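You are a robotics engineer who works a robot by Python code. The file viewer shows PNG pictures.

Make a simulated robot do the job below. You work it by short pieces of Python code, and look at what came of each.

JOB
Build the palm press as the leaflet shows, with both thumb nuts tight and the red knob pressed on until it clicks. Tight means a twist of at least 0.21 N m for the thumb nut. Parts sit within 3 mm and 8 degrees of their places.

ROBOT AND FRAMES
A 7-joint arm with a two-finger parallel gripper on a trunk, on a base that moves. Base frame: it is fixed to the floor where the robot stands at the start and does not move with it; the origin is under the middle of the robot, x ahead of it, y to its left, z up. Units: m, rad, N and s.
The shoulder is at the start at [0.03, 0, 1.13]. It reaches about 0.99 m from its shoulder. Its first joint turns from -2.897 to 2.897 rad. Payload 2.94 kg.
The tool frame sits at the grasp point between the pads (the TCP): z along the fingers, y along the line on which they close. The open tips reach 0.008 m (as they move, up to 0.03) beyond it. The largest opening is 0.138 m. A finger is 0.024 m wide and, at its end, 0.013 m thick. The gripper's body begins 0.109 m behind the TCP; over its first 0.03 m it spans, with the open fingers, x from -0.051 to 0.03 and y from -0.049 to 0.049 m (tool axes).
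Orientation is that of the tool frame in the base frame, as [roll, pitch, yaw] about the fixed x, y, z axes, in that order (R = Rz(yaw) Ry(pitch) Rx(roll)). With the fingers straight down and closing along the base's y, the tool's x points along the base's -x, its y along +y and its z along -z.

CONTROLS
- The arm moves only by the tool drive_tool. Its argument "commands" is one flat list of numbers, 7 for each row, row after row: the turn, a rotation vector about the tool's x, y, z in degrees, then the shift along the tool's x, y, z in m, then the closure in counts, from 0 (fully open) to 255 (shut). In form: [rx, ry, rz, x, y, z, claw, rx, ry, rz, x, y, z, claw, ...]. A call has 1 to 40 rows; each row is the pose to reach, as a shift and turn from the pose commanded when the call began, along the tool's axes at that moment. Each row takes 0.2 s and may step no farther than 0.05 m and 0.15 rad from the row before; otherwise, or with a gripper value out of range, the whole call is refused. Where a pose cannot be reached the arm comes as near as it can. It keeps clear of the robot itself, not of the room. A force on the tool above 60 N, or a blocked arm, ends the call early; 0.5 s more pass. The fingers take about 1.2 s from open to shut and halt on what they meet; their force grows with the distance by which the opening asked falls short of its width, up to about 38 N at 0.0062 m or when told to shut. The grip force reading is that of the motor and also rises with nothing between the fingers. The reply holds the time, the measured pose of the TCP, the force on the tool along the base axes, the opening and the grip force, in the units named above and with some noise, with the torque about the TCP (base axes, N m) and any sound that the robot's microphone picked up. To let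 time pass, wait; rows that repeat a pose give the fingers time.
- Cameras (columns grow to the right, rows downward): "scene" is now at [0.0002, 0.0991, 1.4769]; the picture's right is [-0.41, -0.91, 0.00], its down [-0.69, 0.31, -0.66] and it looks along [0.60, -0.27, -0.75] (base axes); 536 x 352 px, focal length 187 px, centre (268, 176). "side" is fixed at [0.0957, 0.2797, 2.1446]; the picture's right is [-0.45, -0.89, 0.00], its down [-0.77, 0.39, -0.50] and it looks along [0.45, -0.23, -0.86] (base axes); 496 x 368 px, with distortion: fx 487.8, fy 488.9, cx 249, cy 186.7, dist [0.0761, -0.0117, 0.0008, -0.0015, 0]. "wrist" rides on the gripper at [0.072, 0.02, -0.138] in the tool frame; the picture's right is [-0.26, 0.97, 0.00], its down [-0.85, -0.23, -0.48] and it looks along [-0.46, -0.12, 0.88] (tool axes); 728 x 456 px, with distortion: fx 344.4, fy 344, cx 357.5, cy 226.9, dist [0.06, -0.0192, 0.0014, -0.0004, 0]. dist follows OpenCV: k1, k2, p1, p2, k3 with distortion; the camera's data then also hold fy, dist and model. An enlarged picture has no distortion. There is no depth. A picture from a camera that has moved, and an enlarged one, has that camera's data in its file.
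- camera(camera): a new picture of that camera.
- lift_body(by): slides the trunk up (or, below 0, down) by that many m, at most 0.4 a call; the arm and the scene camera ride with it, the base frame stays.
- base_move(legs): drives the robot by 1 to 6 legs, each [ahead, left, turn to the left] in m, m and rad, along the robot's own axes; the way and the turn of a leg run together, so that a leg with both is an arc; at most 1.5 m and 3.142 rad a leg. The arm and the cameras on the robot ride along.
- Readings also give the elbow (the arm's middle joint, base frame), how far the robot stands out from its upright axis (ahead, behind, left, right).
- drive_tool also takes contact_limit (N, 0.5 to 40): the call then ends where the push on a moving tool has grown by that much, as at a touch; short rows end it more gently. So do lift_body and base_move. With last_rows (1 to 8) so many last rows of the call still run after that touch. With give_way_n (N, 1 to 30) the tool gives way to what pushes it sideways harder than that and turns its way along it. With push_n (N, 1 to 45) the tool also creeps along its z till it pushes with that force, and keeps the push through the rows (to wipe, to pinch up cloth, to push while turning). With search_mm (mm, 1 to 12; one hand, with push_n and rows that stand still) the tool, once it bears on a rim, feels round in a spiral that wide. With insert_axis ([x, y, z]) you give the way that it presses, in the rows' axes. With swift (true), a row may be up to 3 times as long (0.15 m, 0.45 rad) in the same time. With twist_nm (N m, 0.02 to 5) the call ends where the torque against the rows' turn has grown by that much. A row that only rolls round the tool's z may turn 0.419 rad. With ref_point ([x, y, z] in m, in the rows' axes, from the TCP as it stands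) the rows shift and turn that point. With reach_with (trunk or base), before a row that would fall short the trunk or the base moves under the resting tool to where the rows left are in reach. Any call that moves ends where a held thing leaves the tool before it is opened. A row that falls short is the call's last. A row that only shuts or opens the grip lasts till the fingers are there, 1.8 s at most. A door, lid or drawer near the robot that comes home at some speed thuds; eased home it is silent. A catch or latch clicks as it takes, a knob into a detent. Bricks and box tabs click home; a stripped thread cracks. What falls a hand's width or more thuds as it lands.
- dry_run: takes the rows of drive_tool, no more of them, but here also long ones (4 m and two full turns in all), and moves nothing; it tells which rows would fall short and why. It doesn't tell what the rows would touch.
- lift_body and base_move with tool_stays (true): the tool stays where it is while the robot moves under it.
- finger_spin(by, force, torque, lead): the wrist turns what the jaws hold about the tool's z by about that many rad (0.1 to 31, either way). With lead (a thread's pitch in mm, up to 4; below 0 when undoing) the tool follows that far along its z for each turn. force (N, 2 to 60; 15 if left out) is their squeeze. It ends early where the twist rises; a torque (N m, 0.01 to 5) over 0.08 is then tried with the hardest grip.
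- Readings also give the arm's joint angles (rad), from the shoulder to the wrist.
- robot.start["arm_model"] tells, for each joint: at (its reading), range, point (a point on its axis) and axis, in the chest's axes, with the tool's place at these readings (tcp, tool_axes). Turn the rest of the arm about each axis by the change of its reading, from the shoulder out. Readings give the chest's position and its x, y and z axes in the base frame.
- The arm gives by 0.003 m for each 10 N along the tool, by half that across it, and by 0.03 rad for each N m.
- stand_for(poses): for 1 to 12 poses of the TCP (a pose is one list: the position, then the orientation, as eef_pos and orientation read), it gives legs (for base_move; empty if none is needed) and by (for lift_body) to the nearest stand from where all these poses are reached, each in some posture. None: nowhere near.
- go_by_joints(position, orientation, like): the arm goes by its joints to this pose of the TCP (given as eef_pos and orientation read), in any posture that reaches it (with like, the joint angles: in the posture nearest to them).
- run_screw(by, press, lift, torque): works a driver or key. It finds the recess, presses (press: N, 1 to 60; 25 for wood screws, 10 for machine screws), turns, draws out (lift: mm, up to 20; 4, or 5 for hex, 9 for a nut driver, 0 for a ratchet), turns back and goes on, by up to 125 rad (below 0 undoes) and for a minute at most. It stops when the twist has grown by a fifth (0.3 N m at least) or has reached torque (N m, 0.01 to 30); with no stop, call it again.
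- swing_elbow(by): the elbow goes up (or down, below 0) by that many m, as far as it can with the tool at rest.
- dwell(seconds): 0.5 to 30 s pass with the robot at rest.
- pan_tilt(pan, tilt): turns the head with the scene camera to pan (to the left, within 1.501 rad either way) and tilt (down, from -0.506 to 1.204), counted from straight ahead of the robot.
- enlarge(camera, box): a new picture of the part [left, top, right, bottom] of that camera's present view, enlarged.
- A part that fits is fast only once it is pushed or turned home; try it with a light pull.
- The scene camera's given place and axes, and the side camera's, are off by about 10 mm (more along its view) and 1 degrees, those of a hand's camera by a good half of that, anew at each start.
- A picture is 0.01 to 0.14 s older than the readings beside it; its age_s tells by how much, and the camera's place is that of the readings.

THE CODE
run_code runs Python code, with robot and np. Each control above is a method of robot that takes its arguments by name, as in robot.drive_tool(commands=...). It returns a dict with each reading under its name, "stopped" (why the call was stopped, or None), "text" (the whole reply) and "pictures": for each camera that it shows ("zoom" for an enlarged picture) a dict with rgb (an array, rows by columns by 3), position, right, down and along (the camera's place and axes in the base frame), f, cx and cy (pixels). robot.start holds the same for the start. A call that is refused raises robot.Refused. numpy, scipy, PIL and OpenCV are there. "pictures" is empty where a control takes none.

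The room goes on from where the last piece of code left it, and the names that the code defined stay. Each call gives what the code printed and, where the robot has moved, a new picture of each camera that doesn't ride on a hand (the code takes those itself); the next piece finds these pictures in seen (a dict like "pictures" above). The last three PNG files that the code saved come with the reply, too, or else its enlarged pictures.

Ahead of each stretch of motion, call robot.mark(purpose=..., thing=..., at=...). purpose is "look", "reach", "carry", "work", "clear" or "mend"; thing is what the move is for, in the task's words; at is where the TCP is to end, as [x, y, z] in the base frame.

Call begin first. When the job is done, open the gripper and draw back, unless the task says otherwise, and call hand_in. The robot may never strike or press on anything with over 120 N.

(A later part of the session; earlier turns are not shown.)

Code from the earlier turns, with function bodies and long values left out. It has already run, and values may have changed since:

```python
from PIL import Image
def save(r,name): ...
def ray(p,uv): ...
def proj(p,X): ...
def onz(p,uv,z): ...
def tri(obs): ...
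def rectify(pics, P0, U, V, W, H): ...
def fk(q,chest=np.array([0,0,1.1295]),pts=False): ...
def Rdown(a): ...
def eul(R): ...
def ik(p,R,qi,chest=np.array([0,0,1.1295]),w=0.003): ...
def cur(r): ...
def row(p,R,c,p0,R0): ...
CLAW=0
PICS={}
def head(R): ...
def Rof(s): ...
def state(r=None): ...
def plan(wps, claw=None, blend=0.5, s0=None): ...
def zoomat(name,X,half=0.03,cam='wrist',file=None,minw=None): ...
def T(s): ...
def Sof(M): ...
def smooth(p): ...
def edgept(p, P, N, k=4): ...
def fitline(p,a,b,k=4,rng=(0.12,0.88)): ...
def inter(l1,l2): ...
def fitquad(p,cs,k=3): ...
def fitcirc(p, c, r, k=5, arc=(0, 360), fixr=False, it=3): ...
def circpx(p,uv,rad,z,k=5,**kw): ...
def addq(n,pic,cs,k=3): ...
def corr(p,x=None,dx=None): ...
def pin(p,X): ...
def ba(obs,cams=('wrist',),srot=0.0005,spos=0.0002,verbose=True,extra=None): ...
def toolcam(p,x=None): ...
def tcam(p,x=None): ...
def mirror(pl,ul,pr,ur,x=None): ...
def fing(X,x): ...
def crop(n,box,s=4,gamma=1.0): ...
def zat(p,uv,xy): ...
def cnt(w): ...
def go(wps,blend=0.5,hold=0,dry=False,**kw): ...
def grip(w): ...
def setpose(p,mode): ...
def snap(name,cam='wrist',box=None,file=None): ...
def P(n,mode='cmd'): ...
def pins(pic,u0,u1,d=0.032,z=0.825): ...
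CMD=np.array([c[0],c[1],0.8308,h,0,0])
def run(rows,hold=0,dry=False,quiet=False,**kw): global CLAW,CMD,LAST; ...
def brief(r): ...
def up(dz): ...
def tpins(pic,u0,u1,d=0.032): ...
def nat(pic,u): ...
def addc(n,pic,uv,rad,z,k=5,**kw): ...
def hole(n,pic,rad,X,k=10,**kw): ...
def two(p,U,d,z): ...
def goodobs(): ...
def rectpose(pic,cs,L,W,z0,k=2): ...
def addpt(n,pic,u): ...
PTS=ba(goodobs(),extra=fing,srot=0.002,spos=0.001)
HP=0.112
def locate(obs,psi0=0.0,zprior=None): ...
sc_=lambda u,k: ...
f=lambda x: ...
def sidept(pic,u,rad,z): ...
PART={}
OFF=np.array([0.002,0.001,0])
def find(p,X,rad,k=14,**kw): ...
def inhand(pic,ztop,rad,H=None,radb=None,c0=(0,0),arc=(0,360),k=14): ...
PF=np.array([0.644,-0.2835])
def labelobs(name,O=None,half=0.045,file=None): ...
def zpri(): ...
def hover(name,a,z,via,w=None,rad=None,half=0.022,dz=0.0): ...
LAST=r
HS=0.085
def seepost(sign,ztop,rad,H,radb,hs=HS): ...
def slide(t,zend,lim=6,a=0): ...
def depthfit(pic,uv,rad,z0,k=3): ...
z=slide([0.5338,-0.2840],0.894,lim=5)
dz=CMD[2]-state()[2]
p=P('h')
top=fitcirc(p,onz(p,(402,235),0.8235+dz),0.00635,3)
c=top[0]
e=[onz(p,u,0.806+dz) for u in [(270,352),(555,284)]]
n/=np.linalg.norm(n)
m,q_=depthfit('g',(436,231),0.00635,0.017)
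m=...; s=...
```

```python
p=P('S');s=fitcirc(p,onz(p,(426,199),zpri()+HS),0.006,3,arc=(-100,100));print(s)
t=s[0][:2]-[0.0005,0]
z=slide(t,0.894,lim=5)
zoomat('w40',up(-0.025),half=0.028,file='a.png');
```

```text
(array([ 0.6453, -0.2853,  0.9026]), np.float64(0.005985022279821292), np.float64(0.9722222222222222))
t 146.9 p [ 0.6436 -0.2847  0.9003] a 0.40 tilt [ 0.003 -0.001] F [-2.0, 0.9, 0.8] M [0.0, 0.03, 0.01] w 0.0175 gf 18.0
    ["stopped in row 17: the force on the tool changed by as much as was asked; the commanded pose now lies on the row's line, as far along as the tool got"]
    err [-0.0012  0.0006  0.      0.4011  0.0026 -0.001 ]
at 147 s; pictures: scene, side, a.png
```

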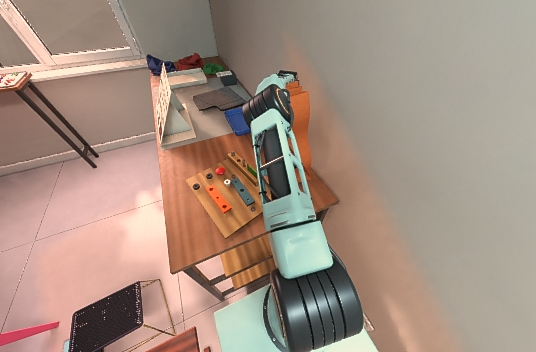

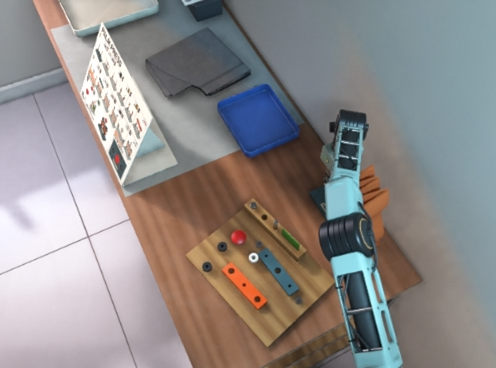

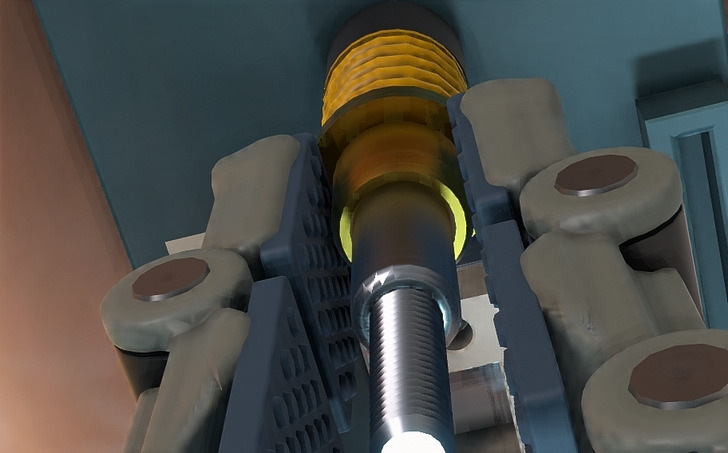

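```python
robot.mark(purpose='clear',thing='second brass bush',at=list(up(0.08)))
grip(0.027)
c=PART['oC']+OFF
robot.mark(purpose='reach',thing='orange bar',at=[c[0],c[1],0.838])
c=hover('oC',15,0.868,[(up(0.082),0,0.16),([0.60,-0.16,0.98],5,0.24,cnt(0.048)),([c[0]+0.01,c[1]-0.025,0.92],15,0.24)],half=0.03)
snap('w41',file='c.png')
dz=CMD[2]-state()[2]
def seehole(name,X,rad,half=0.018,k=14,file=None,**kw):
    zoomat(name,X,half=half,file=file);c,r_,q_=find(P(name),X,rad,k=k,**kw);print(name,c,'r %.4f q %.2f'%(r_,q_));return c
hF=seehole('hF',PART['oF']+OFF+[0,0,dz],0.0093,k=22,file='a.png');hN=seehole('hN',PART['oN']+OFF+[0,0,dz],0.0093,k=22)
print((hF+hN)/2,np.linalg.norm(hF-hN),np.degrees(np.arctan2(*(hF-hN)[[1,0]])))
```

```text
t 147.6 p [ 0.6444 -0.2844  0.9001] a -0.06 tilt [ 0.001 -0.   ] F [-0.04, 0.42, 0.18] M [-0.02, 0.01, 0.03] w 0.0271 gf 0.0
    err [-0.0004  0.0009 -0.0002 -0.0573  0.0006 -0.    ]
t 151.1 p [0.5027 0.0857 0.8664] a 14.95 tilt [-0.003 -0.002] F [0.4, -0.3, 0.0] M [0.0, -0.02, 0.04] w 0.0477 gf 0.0
    err [-0.      0.0011 -0.0016 -0.0459 -0.0032 -0.0019]
hF [0.554  0.0981 0.8196] r 0.0092 q 0.71
hN [0.448  0.0693 0.8196] r 0.0095 q 0.75
[0.501  0.0837 0.8196] 0.10976513551545514 15.211050890436116
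at 151 s; pictures: scene, side, b.png, c.png, a.png
```

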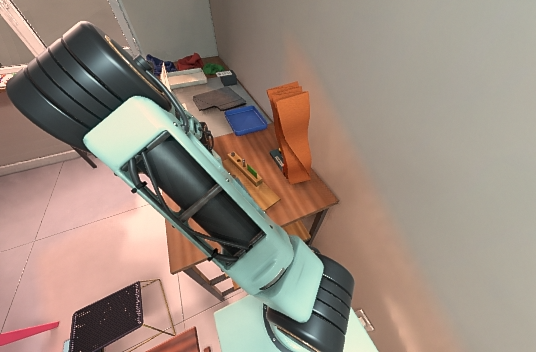

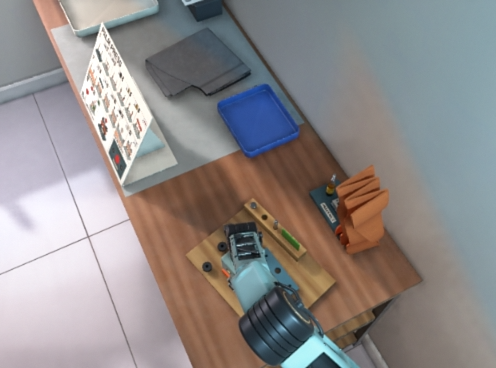

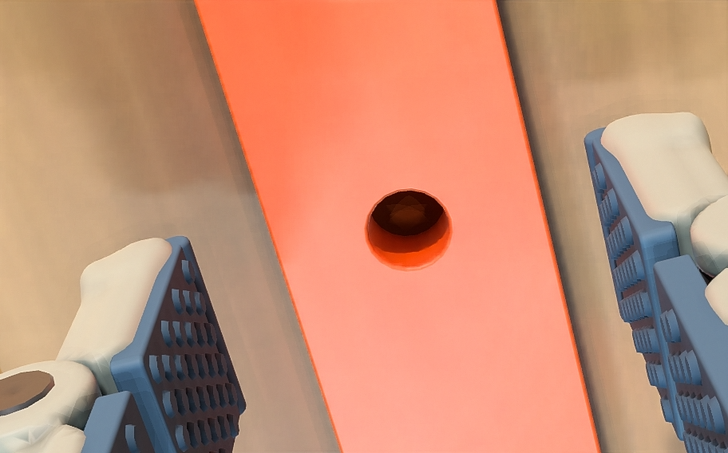

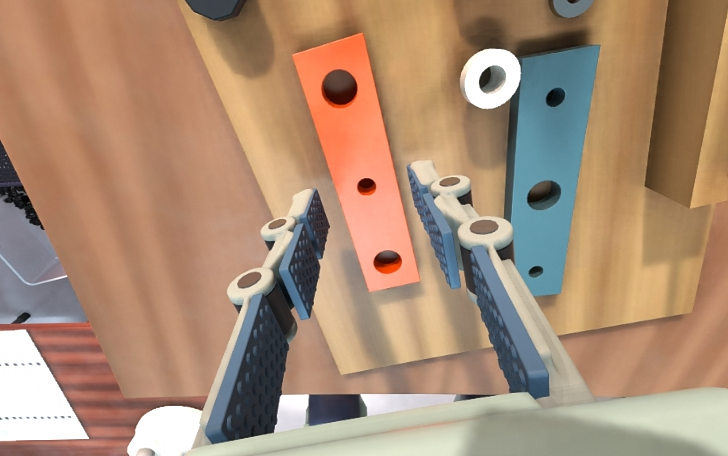

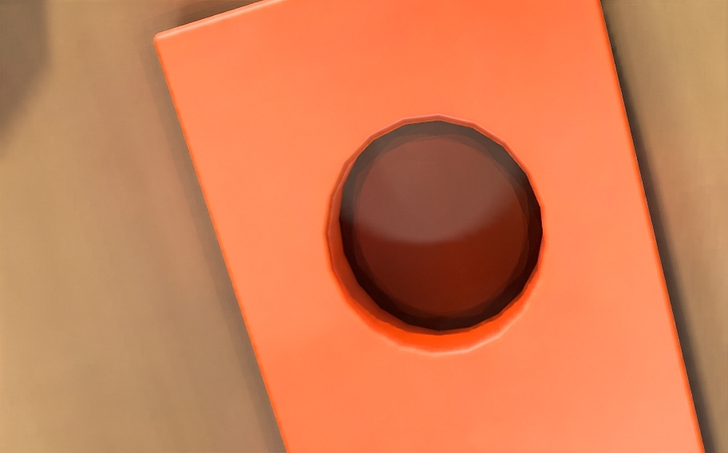

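```python
go([([0.501,0.0837,0.8386],15.2,0.06)],blend=0.3)
grip(0.031)
def barinhand(z0,rad,k=14,L=0.110):
    U=[]
    for sgn,nm in ((1,'bF'),(-1,'bN')):
        X=(T(CMD)@np.array([sgn*L/2,0,z0,1]))[:3];zoomat(nm,X,half=0.016)
        t=tcam(PICS[nm]);c,r_,q_=find(t,[sgn*L/2,0,z0],rad,k=k);print(nm,c,'r %.4f q %.2f'%(r_,q_));U.append(c)
    Image.fromarray(np.hstack([PICS['bF']['rgb'][:,100:630],PICS['bN']['rgb'][:,100:630]])).save('a.png')
    print('mid',(U[0]+U[1])/2,'len %.4f'%np.linalg.norm(U[0]-U[1]),'yaw %.2f'%np.degrees(np.arctan2(*(U[0]-U[1])[[1,0]])));return U
U=barinhand(0.020,0.0093)
```

```text
t 152.4 p [0.5005 0.0849 0.8376] a 15.07 tilt [-0.001 -0.001] F [0.9, -0.3, 1.2] M [0.02, 0.0, 0.03] w 0.0477 gf 0.1
    err [-0.0005  0.0012 -0.001  -0.1313 -0.0013 -0.0014]
t 153.1 p [0.5006 0.085  0.8379] a 15.41 tilt [-0.002 -0.001] F [0.03, 0.26, 0.22] M [0.0, 0.15, -0.02] w 0.0363 gf 30.2
    err [-0.0004  0.0013 -0.0007  0.2126 -0.0025 -0.0007]
bF [0.0558 0.0001 0.02  ] r 0.0092 q 0.69
bN [-0.0549 -0.0001  0.02  ] r 0.0095 q 0.75
mid [0.0005 0.     0.02  ] len 0.1107 yaw 0.07
at 153 s; pictures: scene, side, a.png
```

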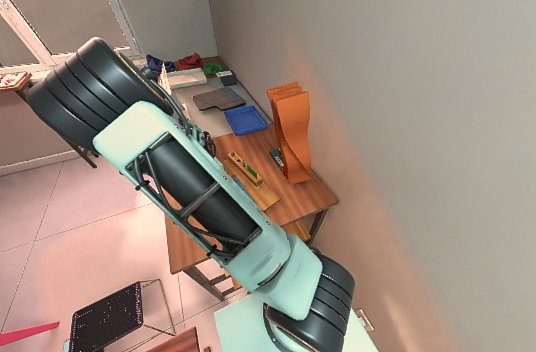

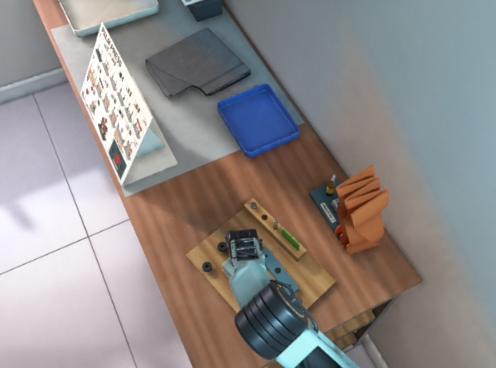

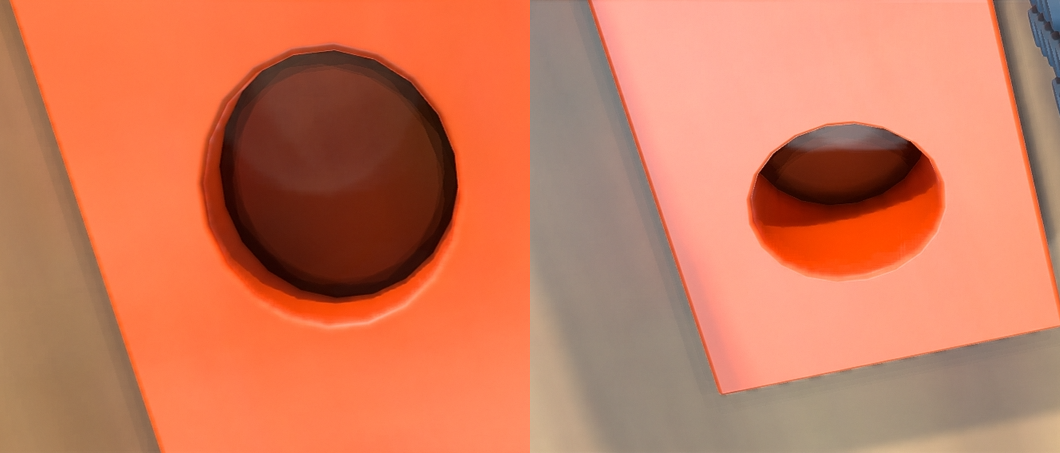

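```python
robot.mark(purpose='carry',thing='orange bar',at=[0.589,-0.284,0.90])
go([(up(0.03),15.2,0.06)],blend=0.4)
U=barinhand(0.020,0.0093,k=8)
```

```text
t 154.4 p [0.4998 0.0842 0.8679] a 15.41 tilt [-0.002 -0.001] F [0.1, 0.0, -1.6] M [0.01, -0.02, 0.0] w 0.0363 gf 29.3
    err [-0.0012  0.0005 -0.0007  0.2126 -0.0025 -0.0007]
bF [0.0558 0.0001 0.02  ] r 0.0093 q 0.75
bN [-0.0547 -0.      0.02  ] r 0.0096 q 0.94
mid [0.0005 0.0001 0.02  ] len 0.1105 yaw 0.07
at 154 s; pictures: scene, side, a.png
```

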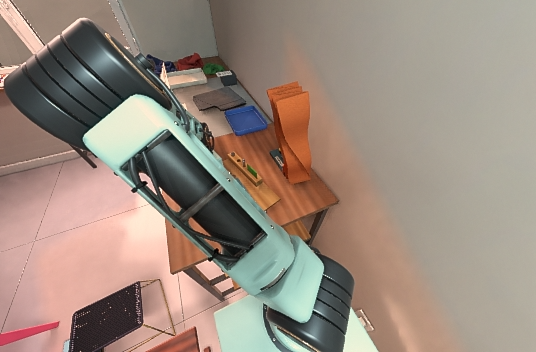

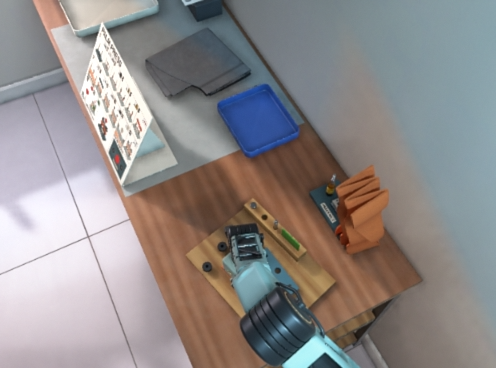

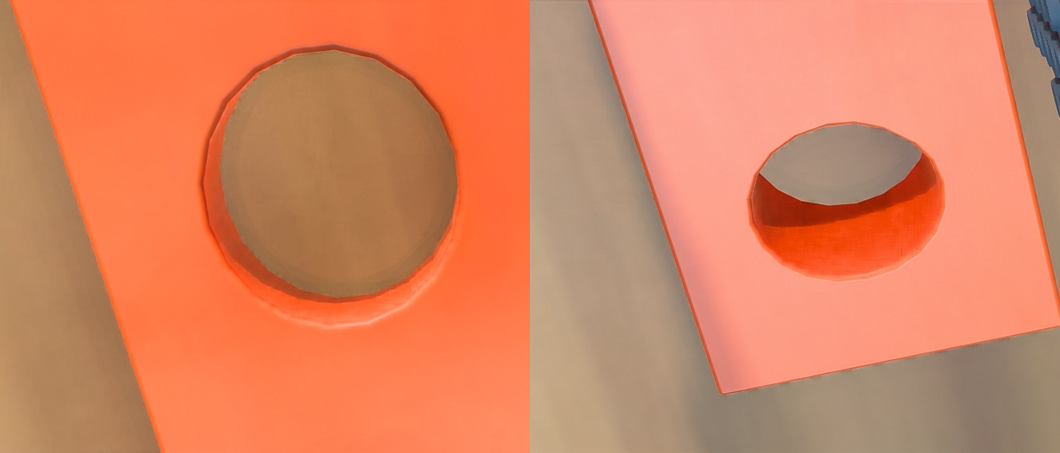

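```python
go([([0.515,0.03,0.93],13,0.15),([0.57,-0.15,0.965],3,0.15),([0.585,-0.235,0.98],0,0.14),([0.5888,-0.284,0.971],0,0.09)],blend=0.7)
snap('w42',file='c.png')
if not LAST['stopped']:U=barinhand(0.020,0.0093,k=8)
```

```text
t 158.5 p [ 0.588  -0.2835  0.97  ] a -0.06 tilt [-0.002 -0.007] F [0.8, 0.4, -1.6] M [0.02, 0.01, -0.01] w 0.0363 gf 29.5
    err [-0.0008  0.0005 -0.001  -0.0576 -0.0016 -0.007 ]
bF [0.0558 0.0001 0.02  ] r 0.0092 q 0.62
bN [-0.0548  0.0002  0.02  ] r 0.0095 q 0.56
mid [0.0005 0.0001 0.02  ] len 0.1105 yaw -0.04
at 159 s; pictures: scene, side, c.png, a.png
```

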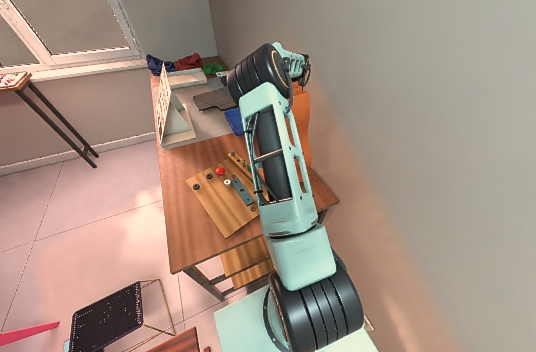

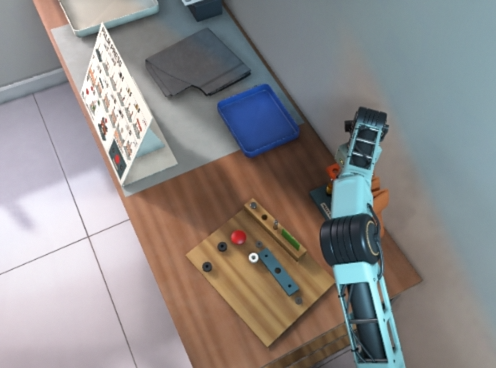

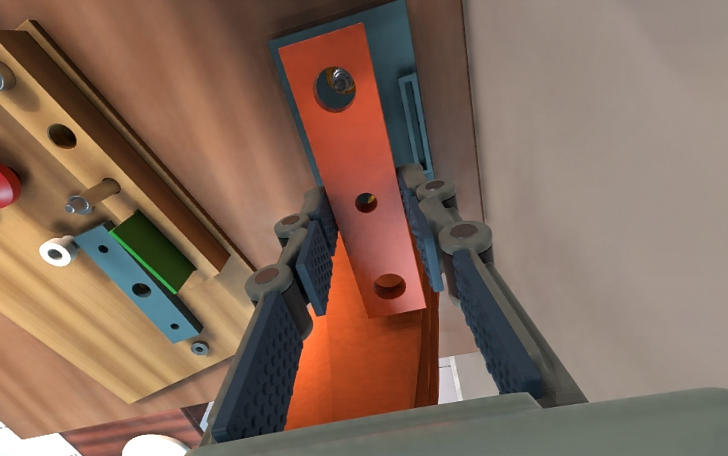

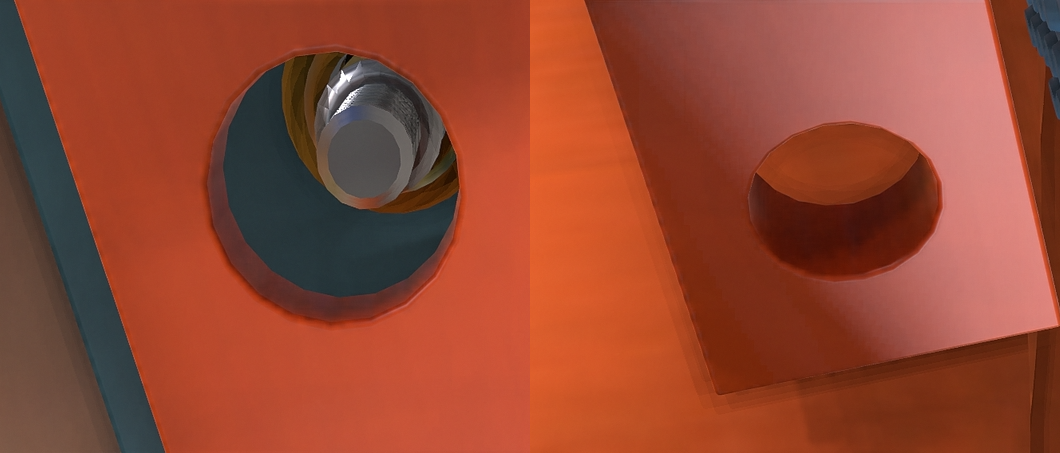

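```python
p=P('bF');pf=fitcirc(p,onz(p,(463,160),zpri()+HP),0.003,3);print(pf)
hF=(T(np.r_[CMD[:3],state()[3:]])@np.array([0.0555,0,0.032,1]))[:3];d=pf[0]-hF;print(d)
t=CMD[:2]+d[:2]
go([([t[0],t[1],0.966],0,0.025),([t[0],t[1],0.921],0,0.025)],blend=0.1,contact_limit=5)
def postsinbar(z0,rad,L=0.110):
    out=[];zt=state()[2]-0.931
    for sgn,nm in ((1,'bF'),(-1,'bN')):
        X=(T(CMD)@np.array([sgn*L/2,0,(z0+zt)/2,1]))[:3];zoomat(nm,X,half=0.017)
        t=tcam(PICS[nm]);c,r_,q_=find(t,[sgn*L/2,0,zt],0.003,k=14);print(nm,'post top',c,'r %.4f q %.2f'%(r_,q_));out.append(c)
    Image.fromarray(np.hstack([PICS['bF']['rgb'][:,100:630],PICS['bN']['rgb'][:,100:630]])).save('a.png');return out
pp=postsinbar(0.020,0.0093)
```

```text
(array([ 0.6448, -0.2856,  0.932 ]), np.float64(0.0029538443569461547), np.float64(1.0))
[ 0.0003 -0.0015 -0.0074]
t 161.2 p [ 0.5878 -0.2858  0.9193] a -0.06 tilt [-0.002 -0.007] F [-0.6, 0.5, -1.1] M [0.04, 0.02, 0.01] w 0.0363 gf 29.6
    err [-0.0013 -0.0003 -0.0017 -0.0576 -0.0016 -0.007 ]
bF post top [ 0.0549  0.     -0.0117] r 0.0030 q 0.39
bN post top [-0.0551 -0.0013 -0.0117] r 0.0030 q 0.99
at 161 s; pictures: scene, side, a.png
```

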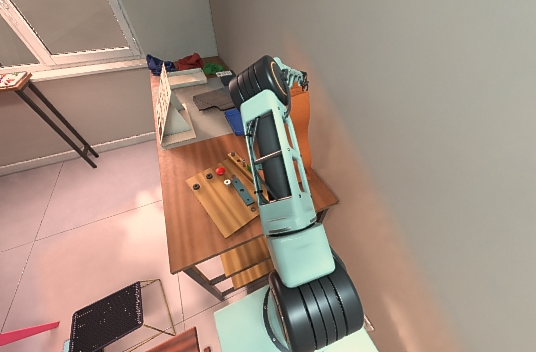

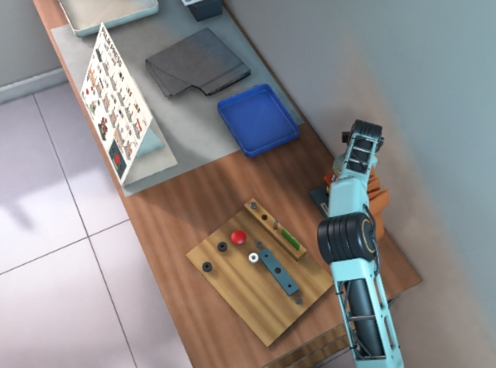

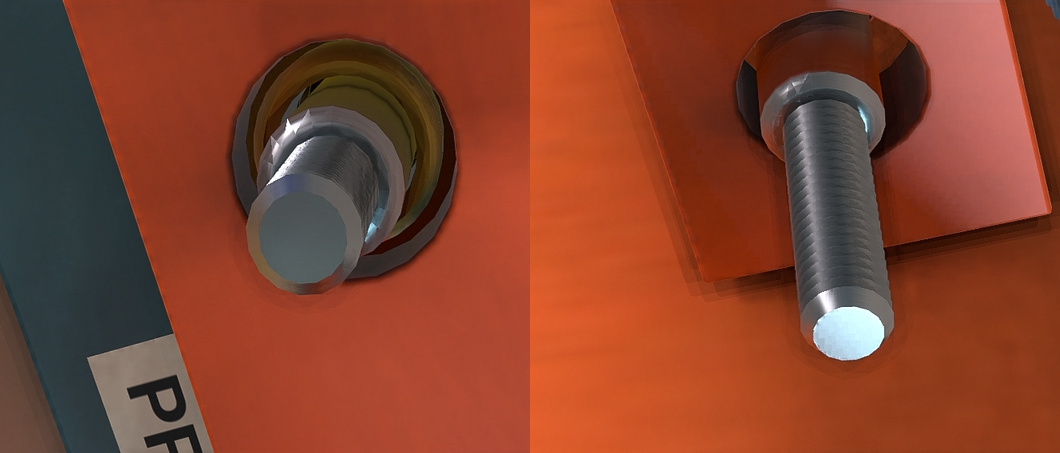

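```python
zt=state()[2]-0.931
tF=tcam(PICS['bF']);tN=tcam(PICS['bN'])
a=fitcirc(tF,onz(tF,(403,237),zt),0.003,3);b=pp[1];print(a)
sa=fitcirc(tF,a[0]+[0,0,0.027],0.006,4,arc=(-120,90));sb=fitcirc(tN,b+[0,0,0.027],0.006,4,arc=(-100,100));print(sa,sb)
# posts at the level of the bush tops, in tool axes
zb=state()[2]-0.882;v=Rof(state()).T@np.array([0,0,-1.])
A=a[0]+v*(zb-zt);B_=b+v*(zb-zt);print(A,B_)
off=(A+B_)/2-[0.0005,0.0001,0];yaw=np.degrees(np.arctan2(*(A-B_)[[1,0]]));print(off,yaw)
d=Rof(CMD)@np.array([off[0],off[1],0]);t=CMD[:2]+d[:2];a_=CMD[3]-yaw
go([([t[0],t[1],0.918],a_,0.012),([t[0],t[1],0.894],a_,0.018)],blend=0.1,contact_limit=6)
pp=postsinbar(0.020,0.0093)
```

```text
(array([ 0.0551, -0.0011, -0.0117]), np.float64(0.002947089585159401), np.float64(0.9861111111111112))
(array([ 0.0549, -0.001 ,  0.0153]), np.float64(0.0059056022350314945), np.float64(0.7777777777777778)) (array([-0.0545, -0.0012,  0.0153]), np.float64(0.005939128875896687), np.float64(0.9583333333333334))
[ 0.0547 -0.0012  0.0373] [-0.0555 -0.0014  0.0373]
[-0.0009 -0.0014  0.0373] 0.1058975726050086
t 163.7 p [ 0.5875 -0.2834  0.9004] a -0.00 tilt [-0.001 -0.006] F [0.7, -0.6, 0.2] M [-0.02, 0.03, 0.01] w 0.0363 gf 29.5
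    ["stopped in row 9: the force on the tool changed by as much as was asked; the commanded pose now lies on the row's line, as far along as the tool got"]
    err [-0.0007  0.0007  0.      0.1058 -0.0006 -0.006 ]
bF post top [ 0.0556  0.0003 -0.0306] r 0.0032 q 0.28
bN post top [-0.0558  0.0001 -0.0306] r 0.0030 q 0.57
at 164 s; pictures: scene, side, a.png
```

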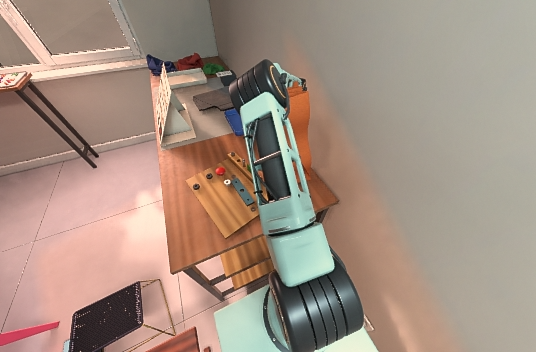

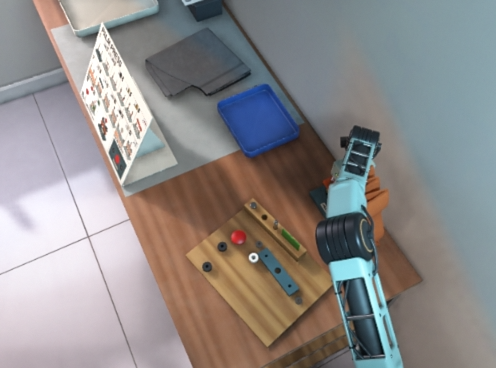

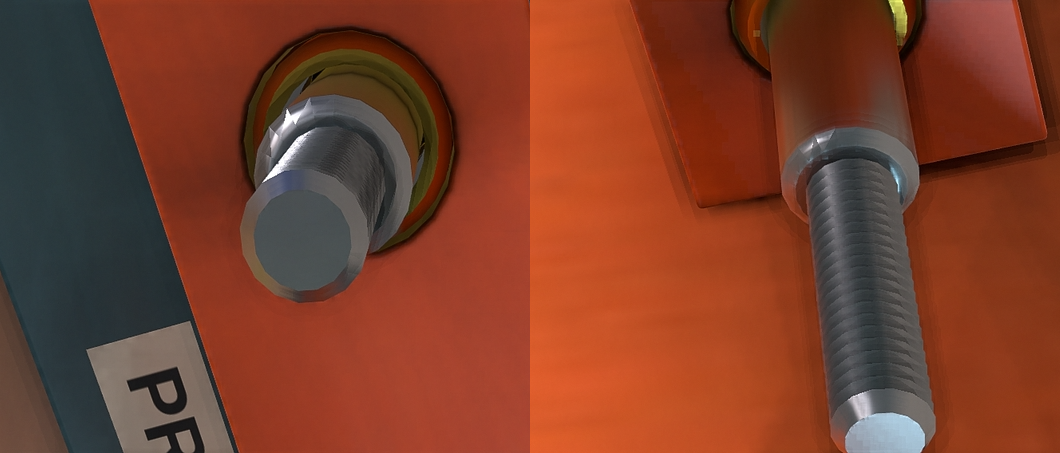

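```python
Image.fromarray(np.hstack([PICS['w39punch']['rgb'],PICS['w39white']['rgb']])).save('a.png')
X,e=tri([(P('w25punch','pic'),(375,276)),(P('w35punch','pic'),(365,196))]);print(X,e)
for n in ('w25punch','w35punch'):
    p=P(n,'pic');print(fitcirc(p,X,0.0098,5))
    for z in (0.836,0.838):print('  foot',z,fitcirc(p,[X[0],X[1],z],0.01,10,arc=(20,120),fixr=True))
PART['punch']=X
robot.mark(purpose='clear',thing='orange bar',at=list(up(0.08)))
grip(0.045)
c=PART['punch']+OFF
robot.mark(purpose='reach',thing='punch pin',at=[c[0],c[1],0.870])
c=hover('punch',10,0.898,[(up(0.05),0,0.16),([0.60,-0.21,0.955],3,0.22),([c[0]-0.008,c[1]-0.02,0.94],10,0.24,cnt(0.030))],half=0.02,dz=0.004)
```

```text
[ 0.7004 -0.0488  0.8475] [np.float64(0.0007880184416102374), np.float64(0.0007880184416100981)]
(array([ 0.701 , -0.0483,  0.8475]), np.float64(0.009633072478640927), np.float64(0.7222222222222222))
  foot 0.836 (array([ 0.7002, -0.0488,  0.836 ]), 0.01, np.float64(1.0))
  foot 0.838 (array([ 0.7008, -0.0482,  0.838 ]), 0.01, np.float64(1.0))
(array([ 0.6995, -0.0498,  0.8475]), np.float64(0.00978658503280069), np.float64(0.7777777777777778))
  foot 0.836 (array([ 0.6992, -0.0519,  0.836 ]), 0.01, np.float64(0.9444444444444444))
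  foot 0.838 (array([ 0.6994, -0.0496,  0.838 ]), 0.01, np.float64(1.0))
t 164.2 p [ 0.5875 -0.2833  0.9003] a -0.00 tilt [-0.001 -0.006] F [0.04, -0.11, 0.0] M [0.0, 0.0, 0.01] w 0.0447 gf 0.0
    err [-0.0007  0.0008 -0.0001  0.1058 -0.0006 -0.006 ]
t 167.1 p [ 0.7014 -0.0465  0.8959] a 9.97 tilt [-0.001 -0.003] F [0.9, 0.7, 0.5] M [0.05, 0.0, 0.02] w 0.0294 gf 0.0
    err [-0.001   0.0013 -0.0021 -0.0307 -0.001  -0.0032]
at 167 s; pictures: scene, side, a.png, b.png
```

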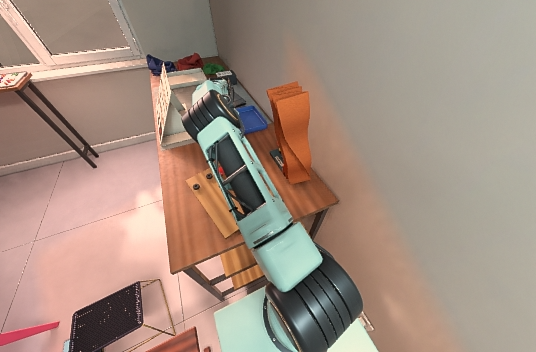

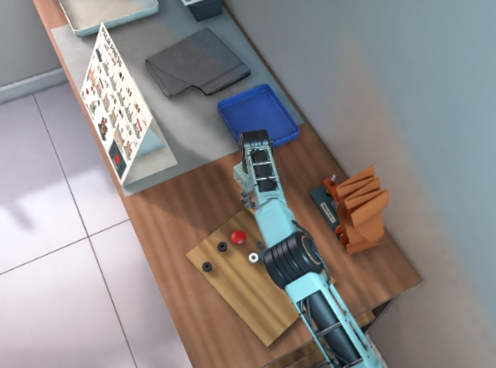

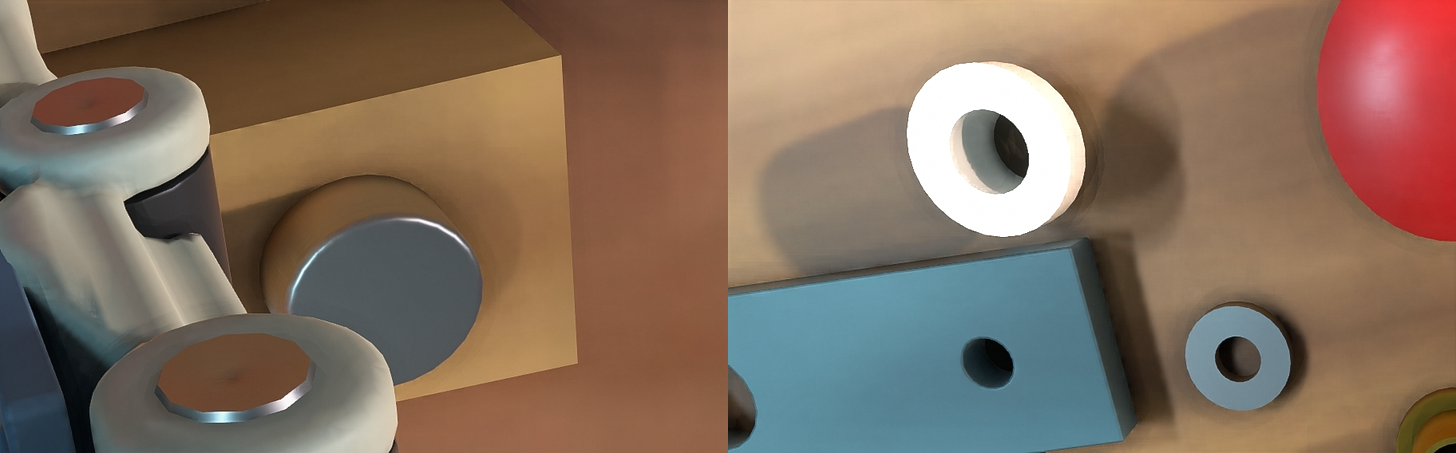

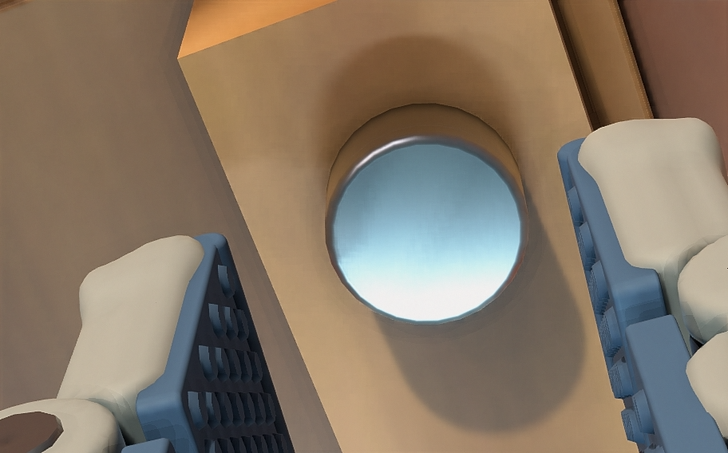

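```python
dz=CMD[2]-state()[2];p=P('h')
top=fitcirc(p,onz(p,(427,233),0.8475+dz),0.0092,3);print(top);c=top[0]
print(fitcirc(p,c-[0,0,0.010],0.010,6,arc=(-40,60),fixr=True))
go([([c[0],c[1],0.869+dz*0.6],10,0.06)],blend=0.3)
zoomat('g',up(-0.022),half=0.02,file='a.png');print(inhand('g',state()[2]-0.8475,0.0092,0.010,0.010))
```

```text
(array([ 0.7022, -0.0489,  0.8496]), np.float64(0.00915894100610676), np.float64(0.9444444444444444))
(array([ 0.7024, -0.0489,  0.8396]), 0.01, np.float64(1.0))
t 168.2 p [ 0.7004 -0.0482  0.87  ] a 9.97 tilt [ 0.001 -0.003] F [0.6, 0.1, 1.6] M [0.03, -0.04, 0.0] w 0.0294 gf 0.1
    err [-0.0018  0.0007 -0.0003 -0.0305  0.0011 -0.0029]
in hand top [-0.0015 -0.0009  0.0225] r 0.0092 q 1.00
   bottom [-0.0013 -0.0008  0.0325] 0.88
[-0.0015 -0.0009  0.0225]
at 168 s; pictures: scene, side, a.png
```

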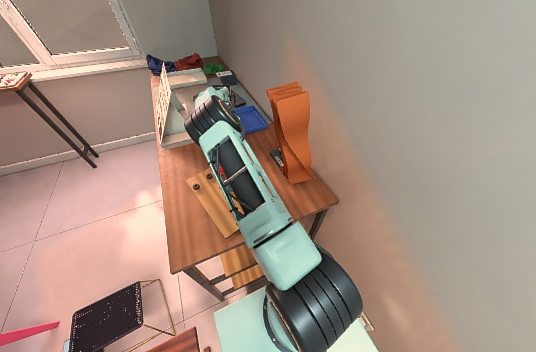

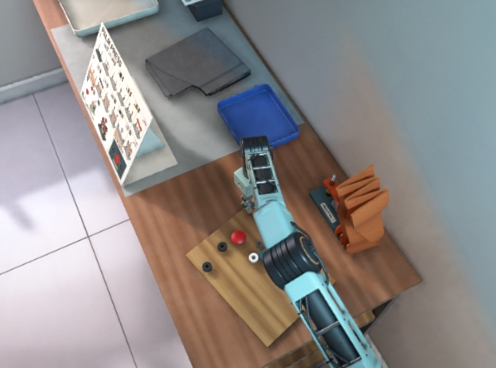

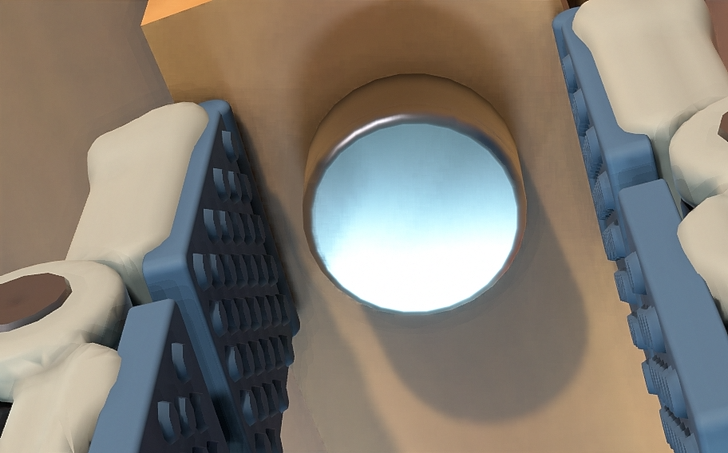

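```python
s=CMD.copy();s[:3]+=Rof(CMD)@np.array([-0.0014,-0.0009,0.001])
run([(s,CLAW),(s,CLAW),(s,cnt(0.016))])
zoomat('g',up(-0.022),half=0.02);inhand('g',0.0215,0.0092,0.010,0.010)
robot.mark(purpose='carry',thing='punch pin',at=[0.589,-0.284,0.912])
go([(up(0.045),10,0.05)],blend=0.4)
zoomat('g',up(-0.03),half=0.022,file='a.png');inhand('g',0.0215,0.0092,0.010,0.010)
zoomat('sc',up(-0.035),half=0.05,cam='side',file='b.png');zoomat('sc2',up(-0.035),half=0.05,cam='scene',file='c.png');
```

```text
t 169.4 p [ 0.6995 -0.0472  0.8682] a 9.97 tilt [-0.001 -0.005] F [0.7, -0.69, 3.28] M [-0.01, 0.04, 0.02] w 0.0194 gf 14.2
    err [-0.0012  0.001  -0.0011 -0.0308 -0.0007 -0.0052]
in hand top [0.0014 0.     0.0215] r 0.0092 q 0.94
   bottom [0.0015 0.     0.0315] 0.81
t 171.1 p [ 0.699  -0.049   0.9137] a 9.97 tilt [-0.001 -0.005] F [-0.6, -0.4, -0.1] M [0.02, 0.01, -0.01] w 0.0194 gf 13.8
    err [-0.0017 -0.0008 -0.0006 -0.0308 -0.0007 -0.0052]
in hand top [ 0.0014 -0.      0.0215] r 0.0092 q 0.93
   bottom [0.0015 0.     0.0315] 0.96
at 171 s; pictures: scene, side, a.png, b.png, c.png
```

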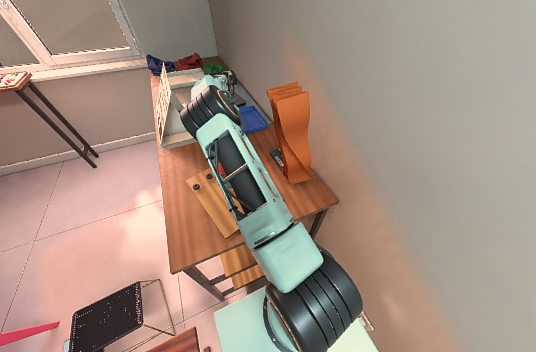

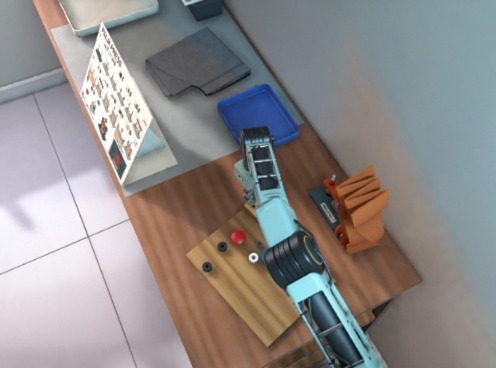

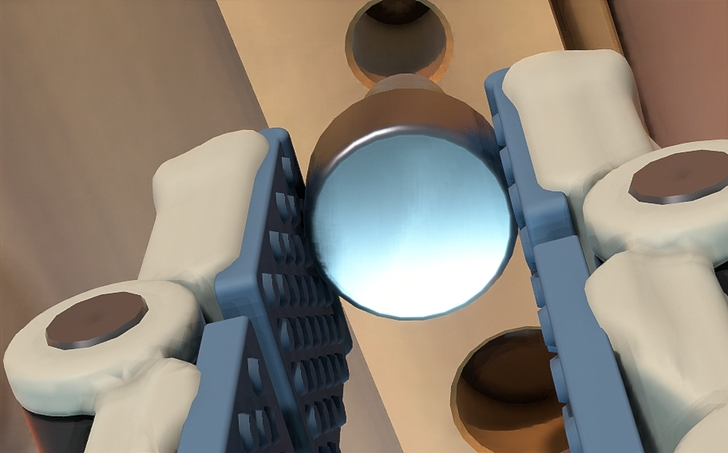

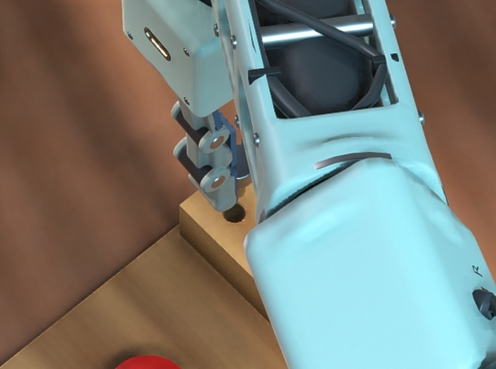

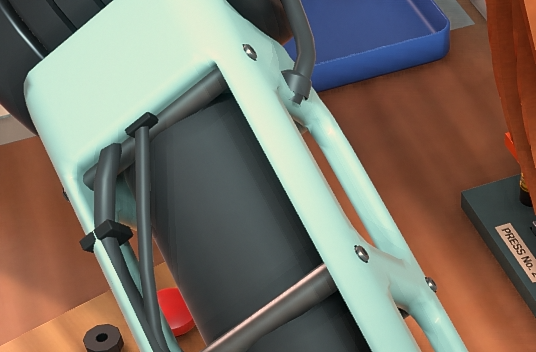

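```python
t_=tcam(PICS['g'])
print(zat(t_,(405,74),np.array([0.0015+0.005*0.96,0.005*0.27])))
for L in (0.020,0.023,0.026):print(L,fitcirc(t_,[0.0015,0,0.0315+L],0.005,8,arc=(-35,60),fixr=True))
go([([0.67,-0.12,0.945],6,0.15),([0.595,-0.22,0.958],0,0.15),([0.5878,-0.284,0.950],0,0.09)],blend=0.6)
zoomat('w43',up(-0.05)+[0.003,0,0],half=0.022,file='a.png');snap('w43a',file='b.png');
```

```text
(np.float64(0.05019949667553569), np.float64(0.0001300547444356316))
0.02 (array([ 0.0012, -0.0001,  0.0515]), 0.005, np.float64(0.9166666666666666))
0.023 (array([ 0.0001, -0.0003,  0.0545]), 0.005, np.float64(0.9027777777777778))
0.026 (array([ 0.0008, -0.0009,  0.0575]), 0.005, np.float64(0.3472222222222222))
t 174.2 p [ 0.5871 -0.2862  0.9474] a 0.11 tilt [ 0.    -0.003] F [-0.3, -0.5, -0.1] M [0.0, 0.02, 0.02] w 0.0194 gf 14.3
    err [-0.0007 -0.0022 -0.0026  0.1146  0.0004 -0.003 ]
at 174 s; pictures: scene, side, a.png, b.png
```

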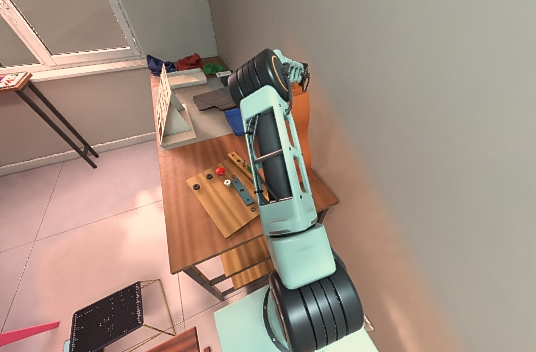

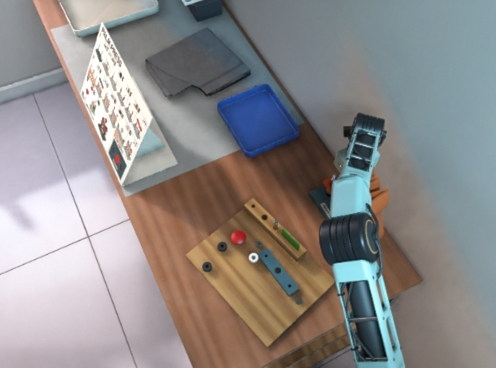

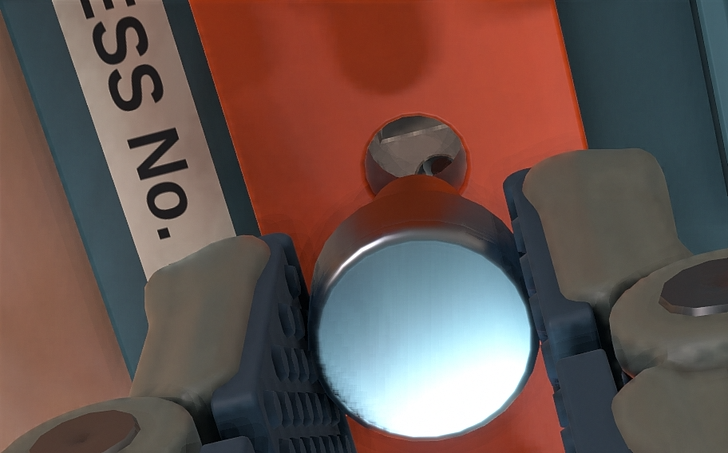

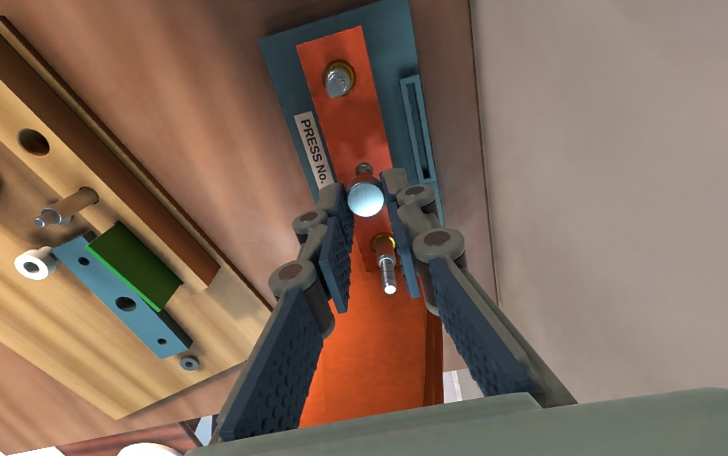

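```python
dz=CMD[2]-state()[2];p=P('w43')
h_=fitcirc(p,onz(p,(416,163),0.880+dz),0.0055,3,arc=(-100,125));print(h_)
print(fitcirc(p,onz(p,(424,339),CMD[2]-0.0215),0.0092,3))
tipw=(T(np.r_[CMD[:3],state()[3:]])@np.array([0.0014,0,0.052,1]))[:3];d=h_[0]-tipw;print(d)
t=CMD[:2]+d[:2]*[1,0.7]
go([([t[0],t[1],0.9385],0,0.025)],blend=0.2)
zoomat('w44',up(-0.05)+[0.003,0,0],half=0.016,file='a.png');
dz=CMD[2]-state()[2];p=P('w44')
h_=find(p,[h_[0][0],h_[0][1],0.880+dz],0.0055,k=12,arc=(-50,80));print(h_)
tipw=(T(np.r_[CMD[:3],state()[3:]])@np.array([0.0014,0,0.052,1]))[:3];d=h_[0]-tipw;print(d)
```

```text
(array([ 0.5896, -0.2841,  0.8826]), np.float64(0.005406246057798933), np.float64(0.7361111111111112))
(array([ 0.5893, -0.284 ,  0.9285]), np.float64(0.009163459797085395), np.float64(0.8888888888888888))
[ 0.0003 -0.0001 -0.0154]
t 175.4 p [ 0.5876 -0.2846  0.9362] a 0.11 tilt [ 0.    -0.004] F [0.5, 0.3, -0.3] M [-0.02, -0.02, -0.01] w 0.0194 gf 14.1
    err [-0.0005 -0.0005 -0.0023  0.1146  0.0004 -0.004 ]
(array([ 0.59  , -0.2838,  0.8823]), np.float64(0.0054268382683090284), np.float64(1.0))
[ 0.0003  0.0003 -0.0042]
at 175 s; pictures: scene, side, a.png
```

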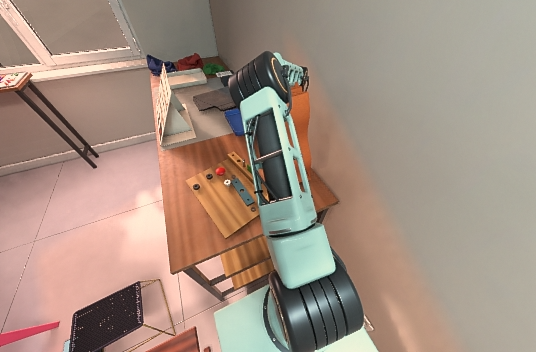

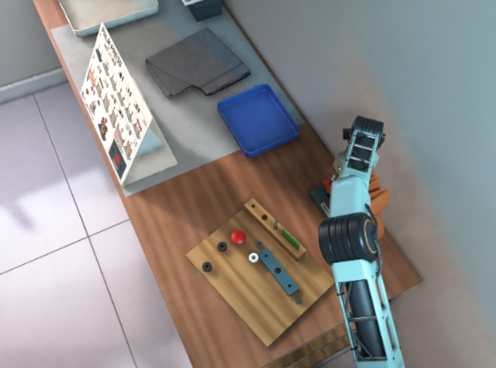

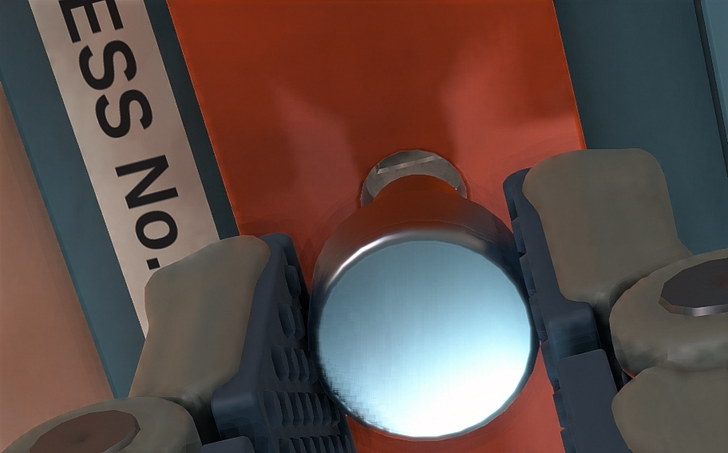

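```python
t=CMD[:2]+[0.0002,0.0003]
go([([t[0],t[1],0.936],0,0.015),([t[0],t[1],0.906],0,0.02)],blend=0.1,contact_limit=4)
zoomat('w45',up(-0.03),half=0.022,file='a.png');
```

```text
t 177.8 p [ 0.5868 -0.2838  0.9112] a 0.11 tilt [ 0.    -0.004] F [0.2, -0.7, 0.4] M [0.0, 0.01, -0.01] w 0.0194 gf 13.8
    ["stopped in row 9: the force on the tool changed by as much as was asked; the commanded pose now lies on the row's line, as far along as the tool got"]
    err [-0.0015 -0.      0.      0.1146  0.0004 -0.004 ]
at 178 s; pictures: scene, side, a.png
```

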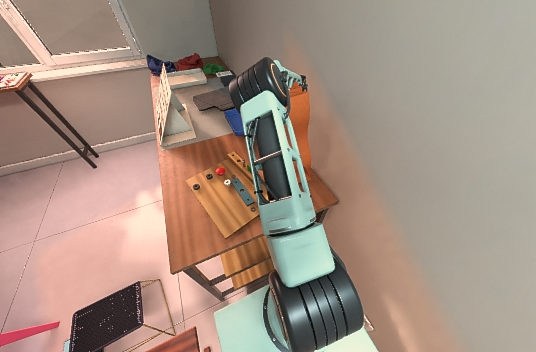

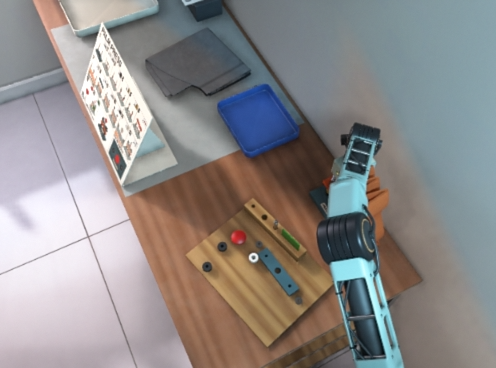

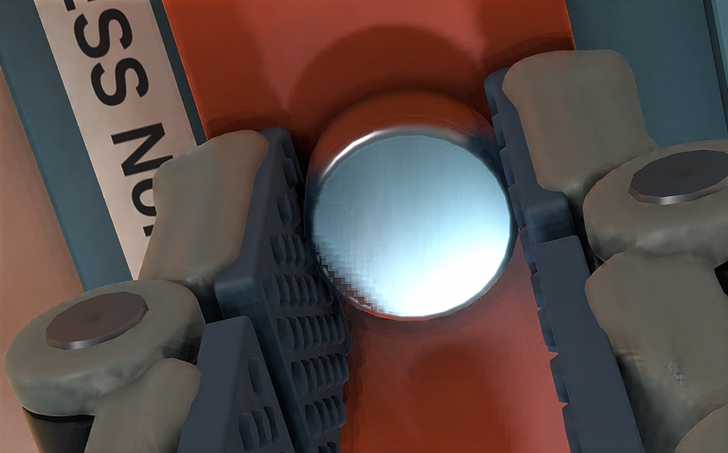

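```python
robot.mark(purpose='clear',thing='punch pin',at=list(up(0.04)))
grip(0.032)
c=PART['bh2']+OFF
robot.mark(purpose='reach',thing='blue top bar',at=[c[0],c[1],0.838])
c=hover('bh2',8.4,0.868,[(up(0.04),0,0.16),([0.58,-0.20,0.955],2,0.22),([c[0]+0.005,c[1]-0.01,0.925],8.4,0.22,cnt(0.048))],half=0.03)
snap('w46',file='c.png')
dz=CMD[2]-state()[2]
hF=seehole('hF',PTS['bh3']+OFF+[0,0,dz],0.0047,k=22,file='a.png');hN=seehole('hN',PTS['bh1']+OFF+[0,0,dz],0.0047,k=22)
print((hF+hN)/2,np.linalg.norm(hF-hN),np.degrees(np.arctan2(*(hF-hN)[[1,0]])))
```

```text
t 178.3 p [ 0.5877 -0.2827  0.9111] a 0.11 tilt [-0.002 -0.004] F [-0.03, -0.08, 0.87] M [0.01, 0.04, -0.01] w 0.0319 gf 0.0
    err [-0.0006  0.0011 -0.0001  0.1144 -0.0016 -0.004 ]
t 181.4 p [ 0.4952 -0.0206  0.8662] a 8.31 tilt [-0.003  0.005] F [0.3, 0.1, 1.1] M [0.0, -0.01, 0.0] w 0.0481 gf 0.0
    err [-0.0012 -0.0003 -0.0018 -0.0917 -0.0033  0.0046]
hF [ 0.5501 -0.0122  0.8188] r 0.0046 q 0.71
hN [ 0.4406 -0.029   0.8188] r 0.0046 q 0.78
[ 0.4953 -0.0206  0.8188] 0.11078215964809404 8.685569168200622
at 181 s; pictures: scene, side, b.png, c.png, a.png
```

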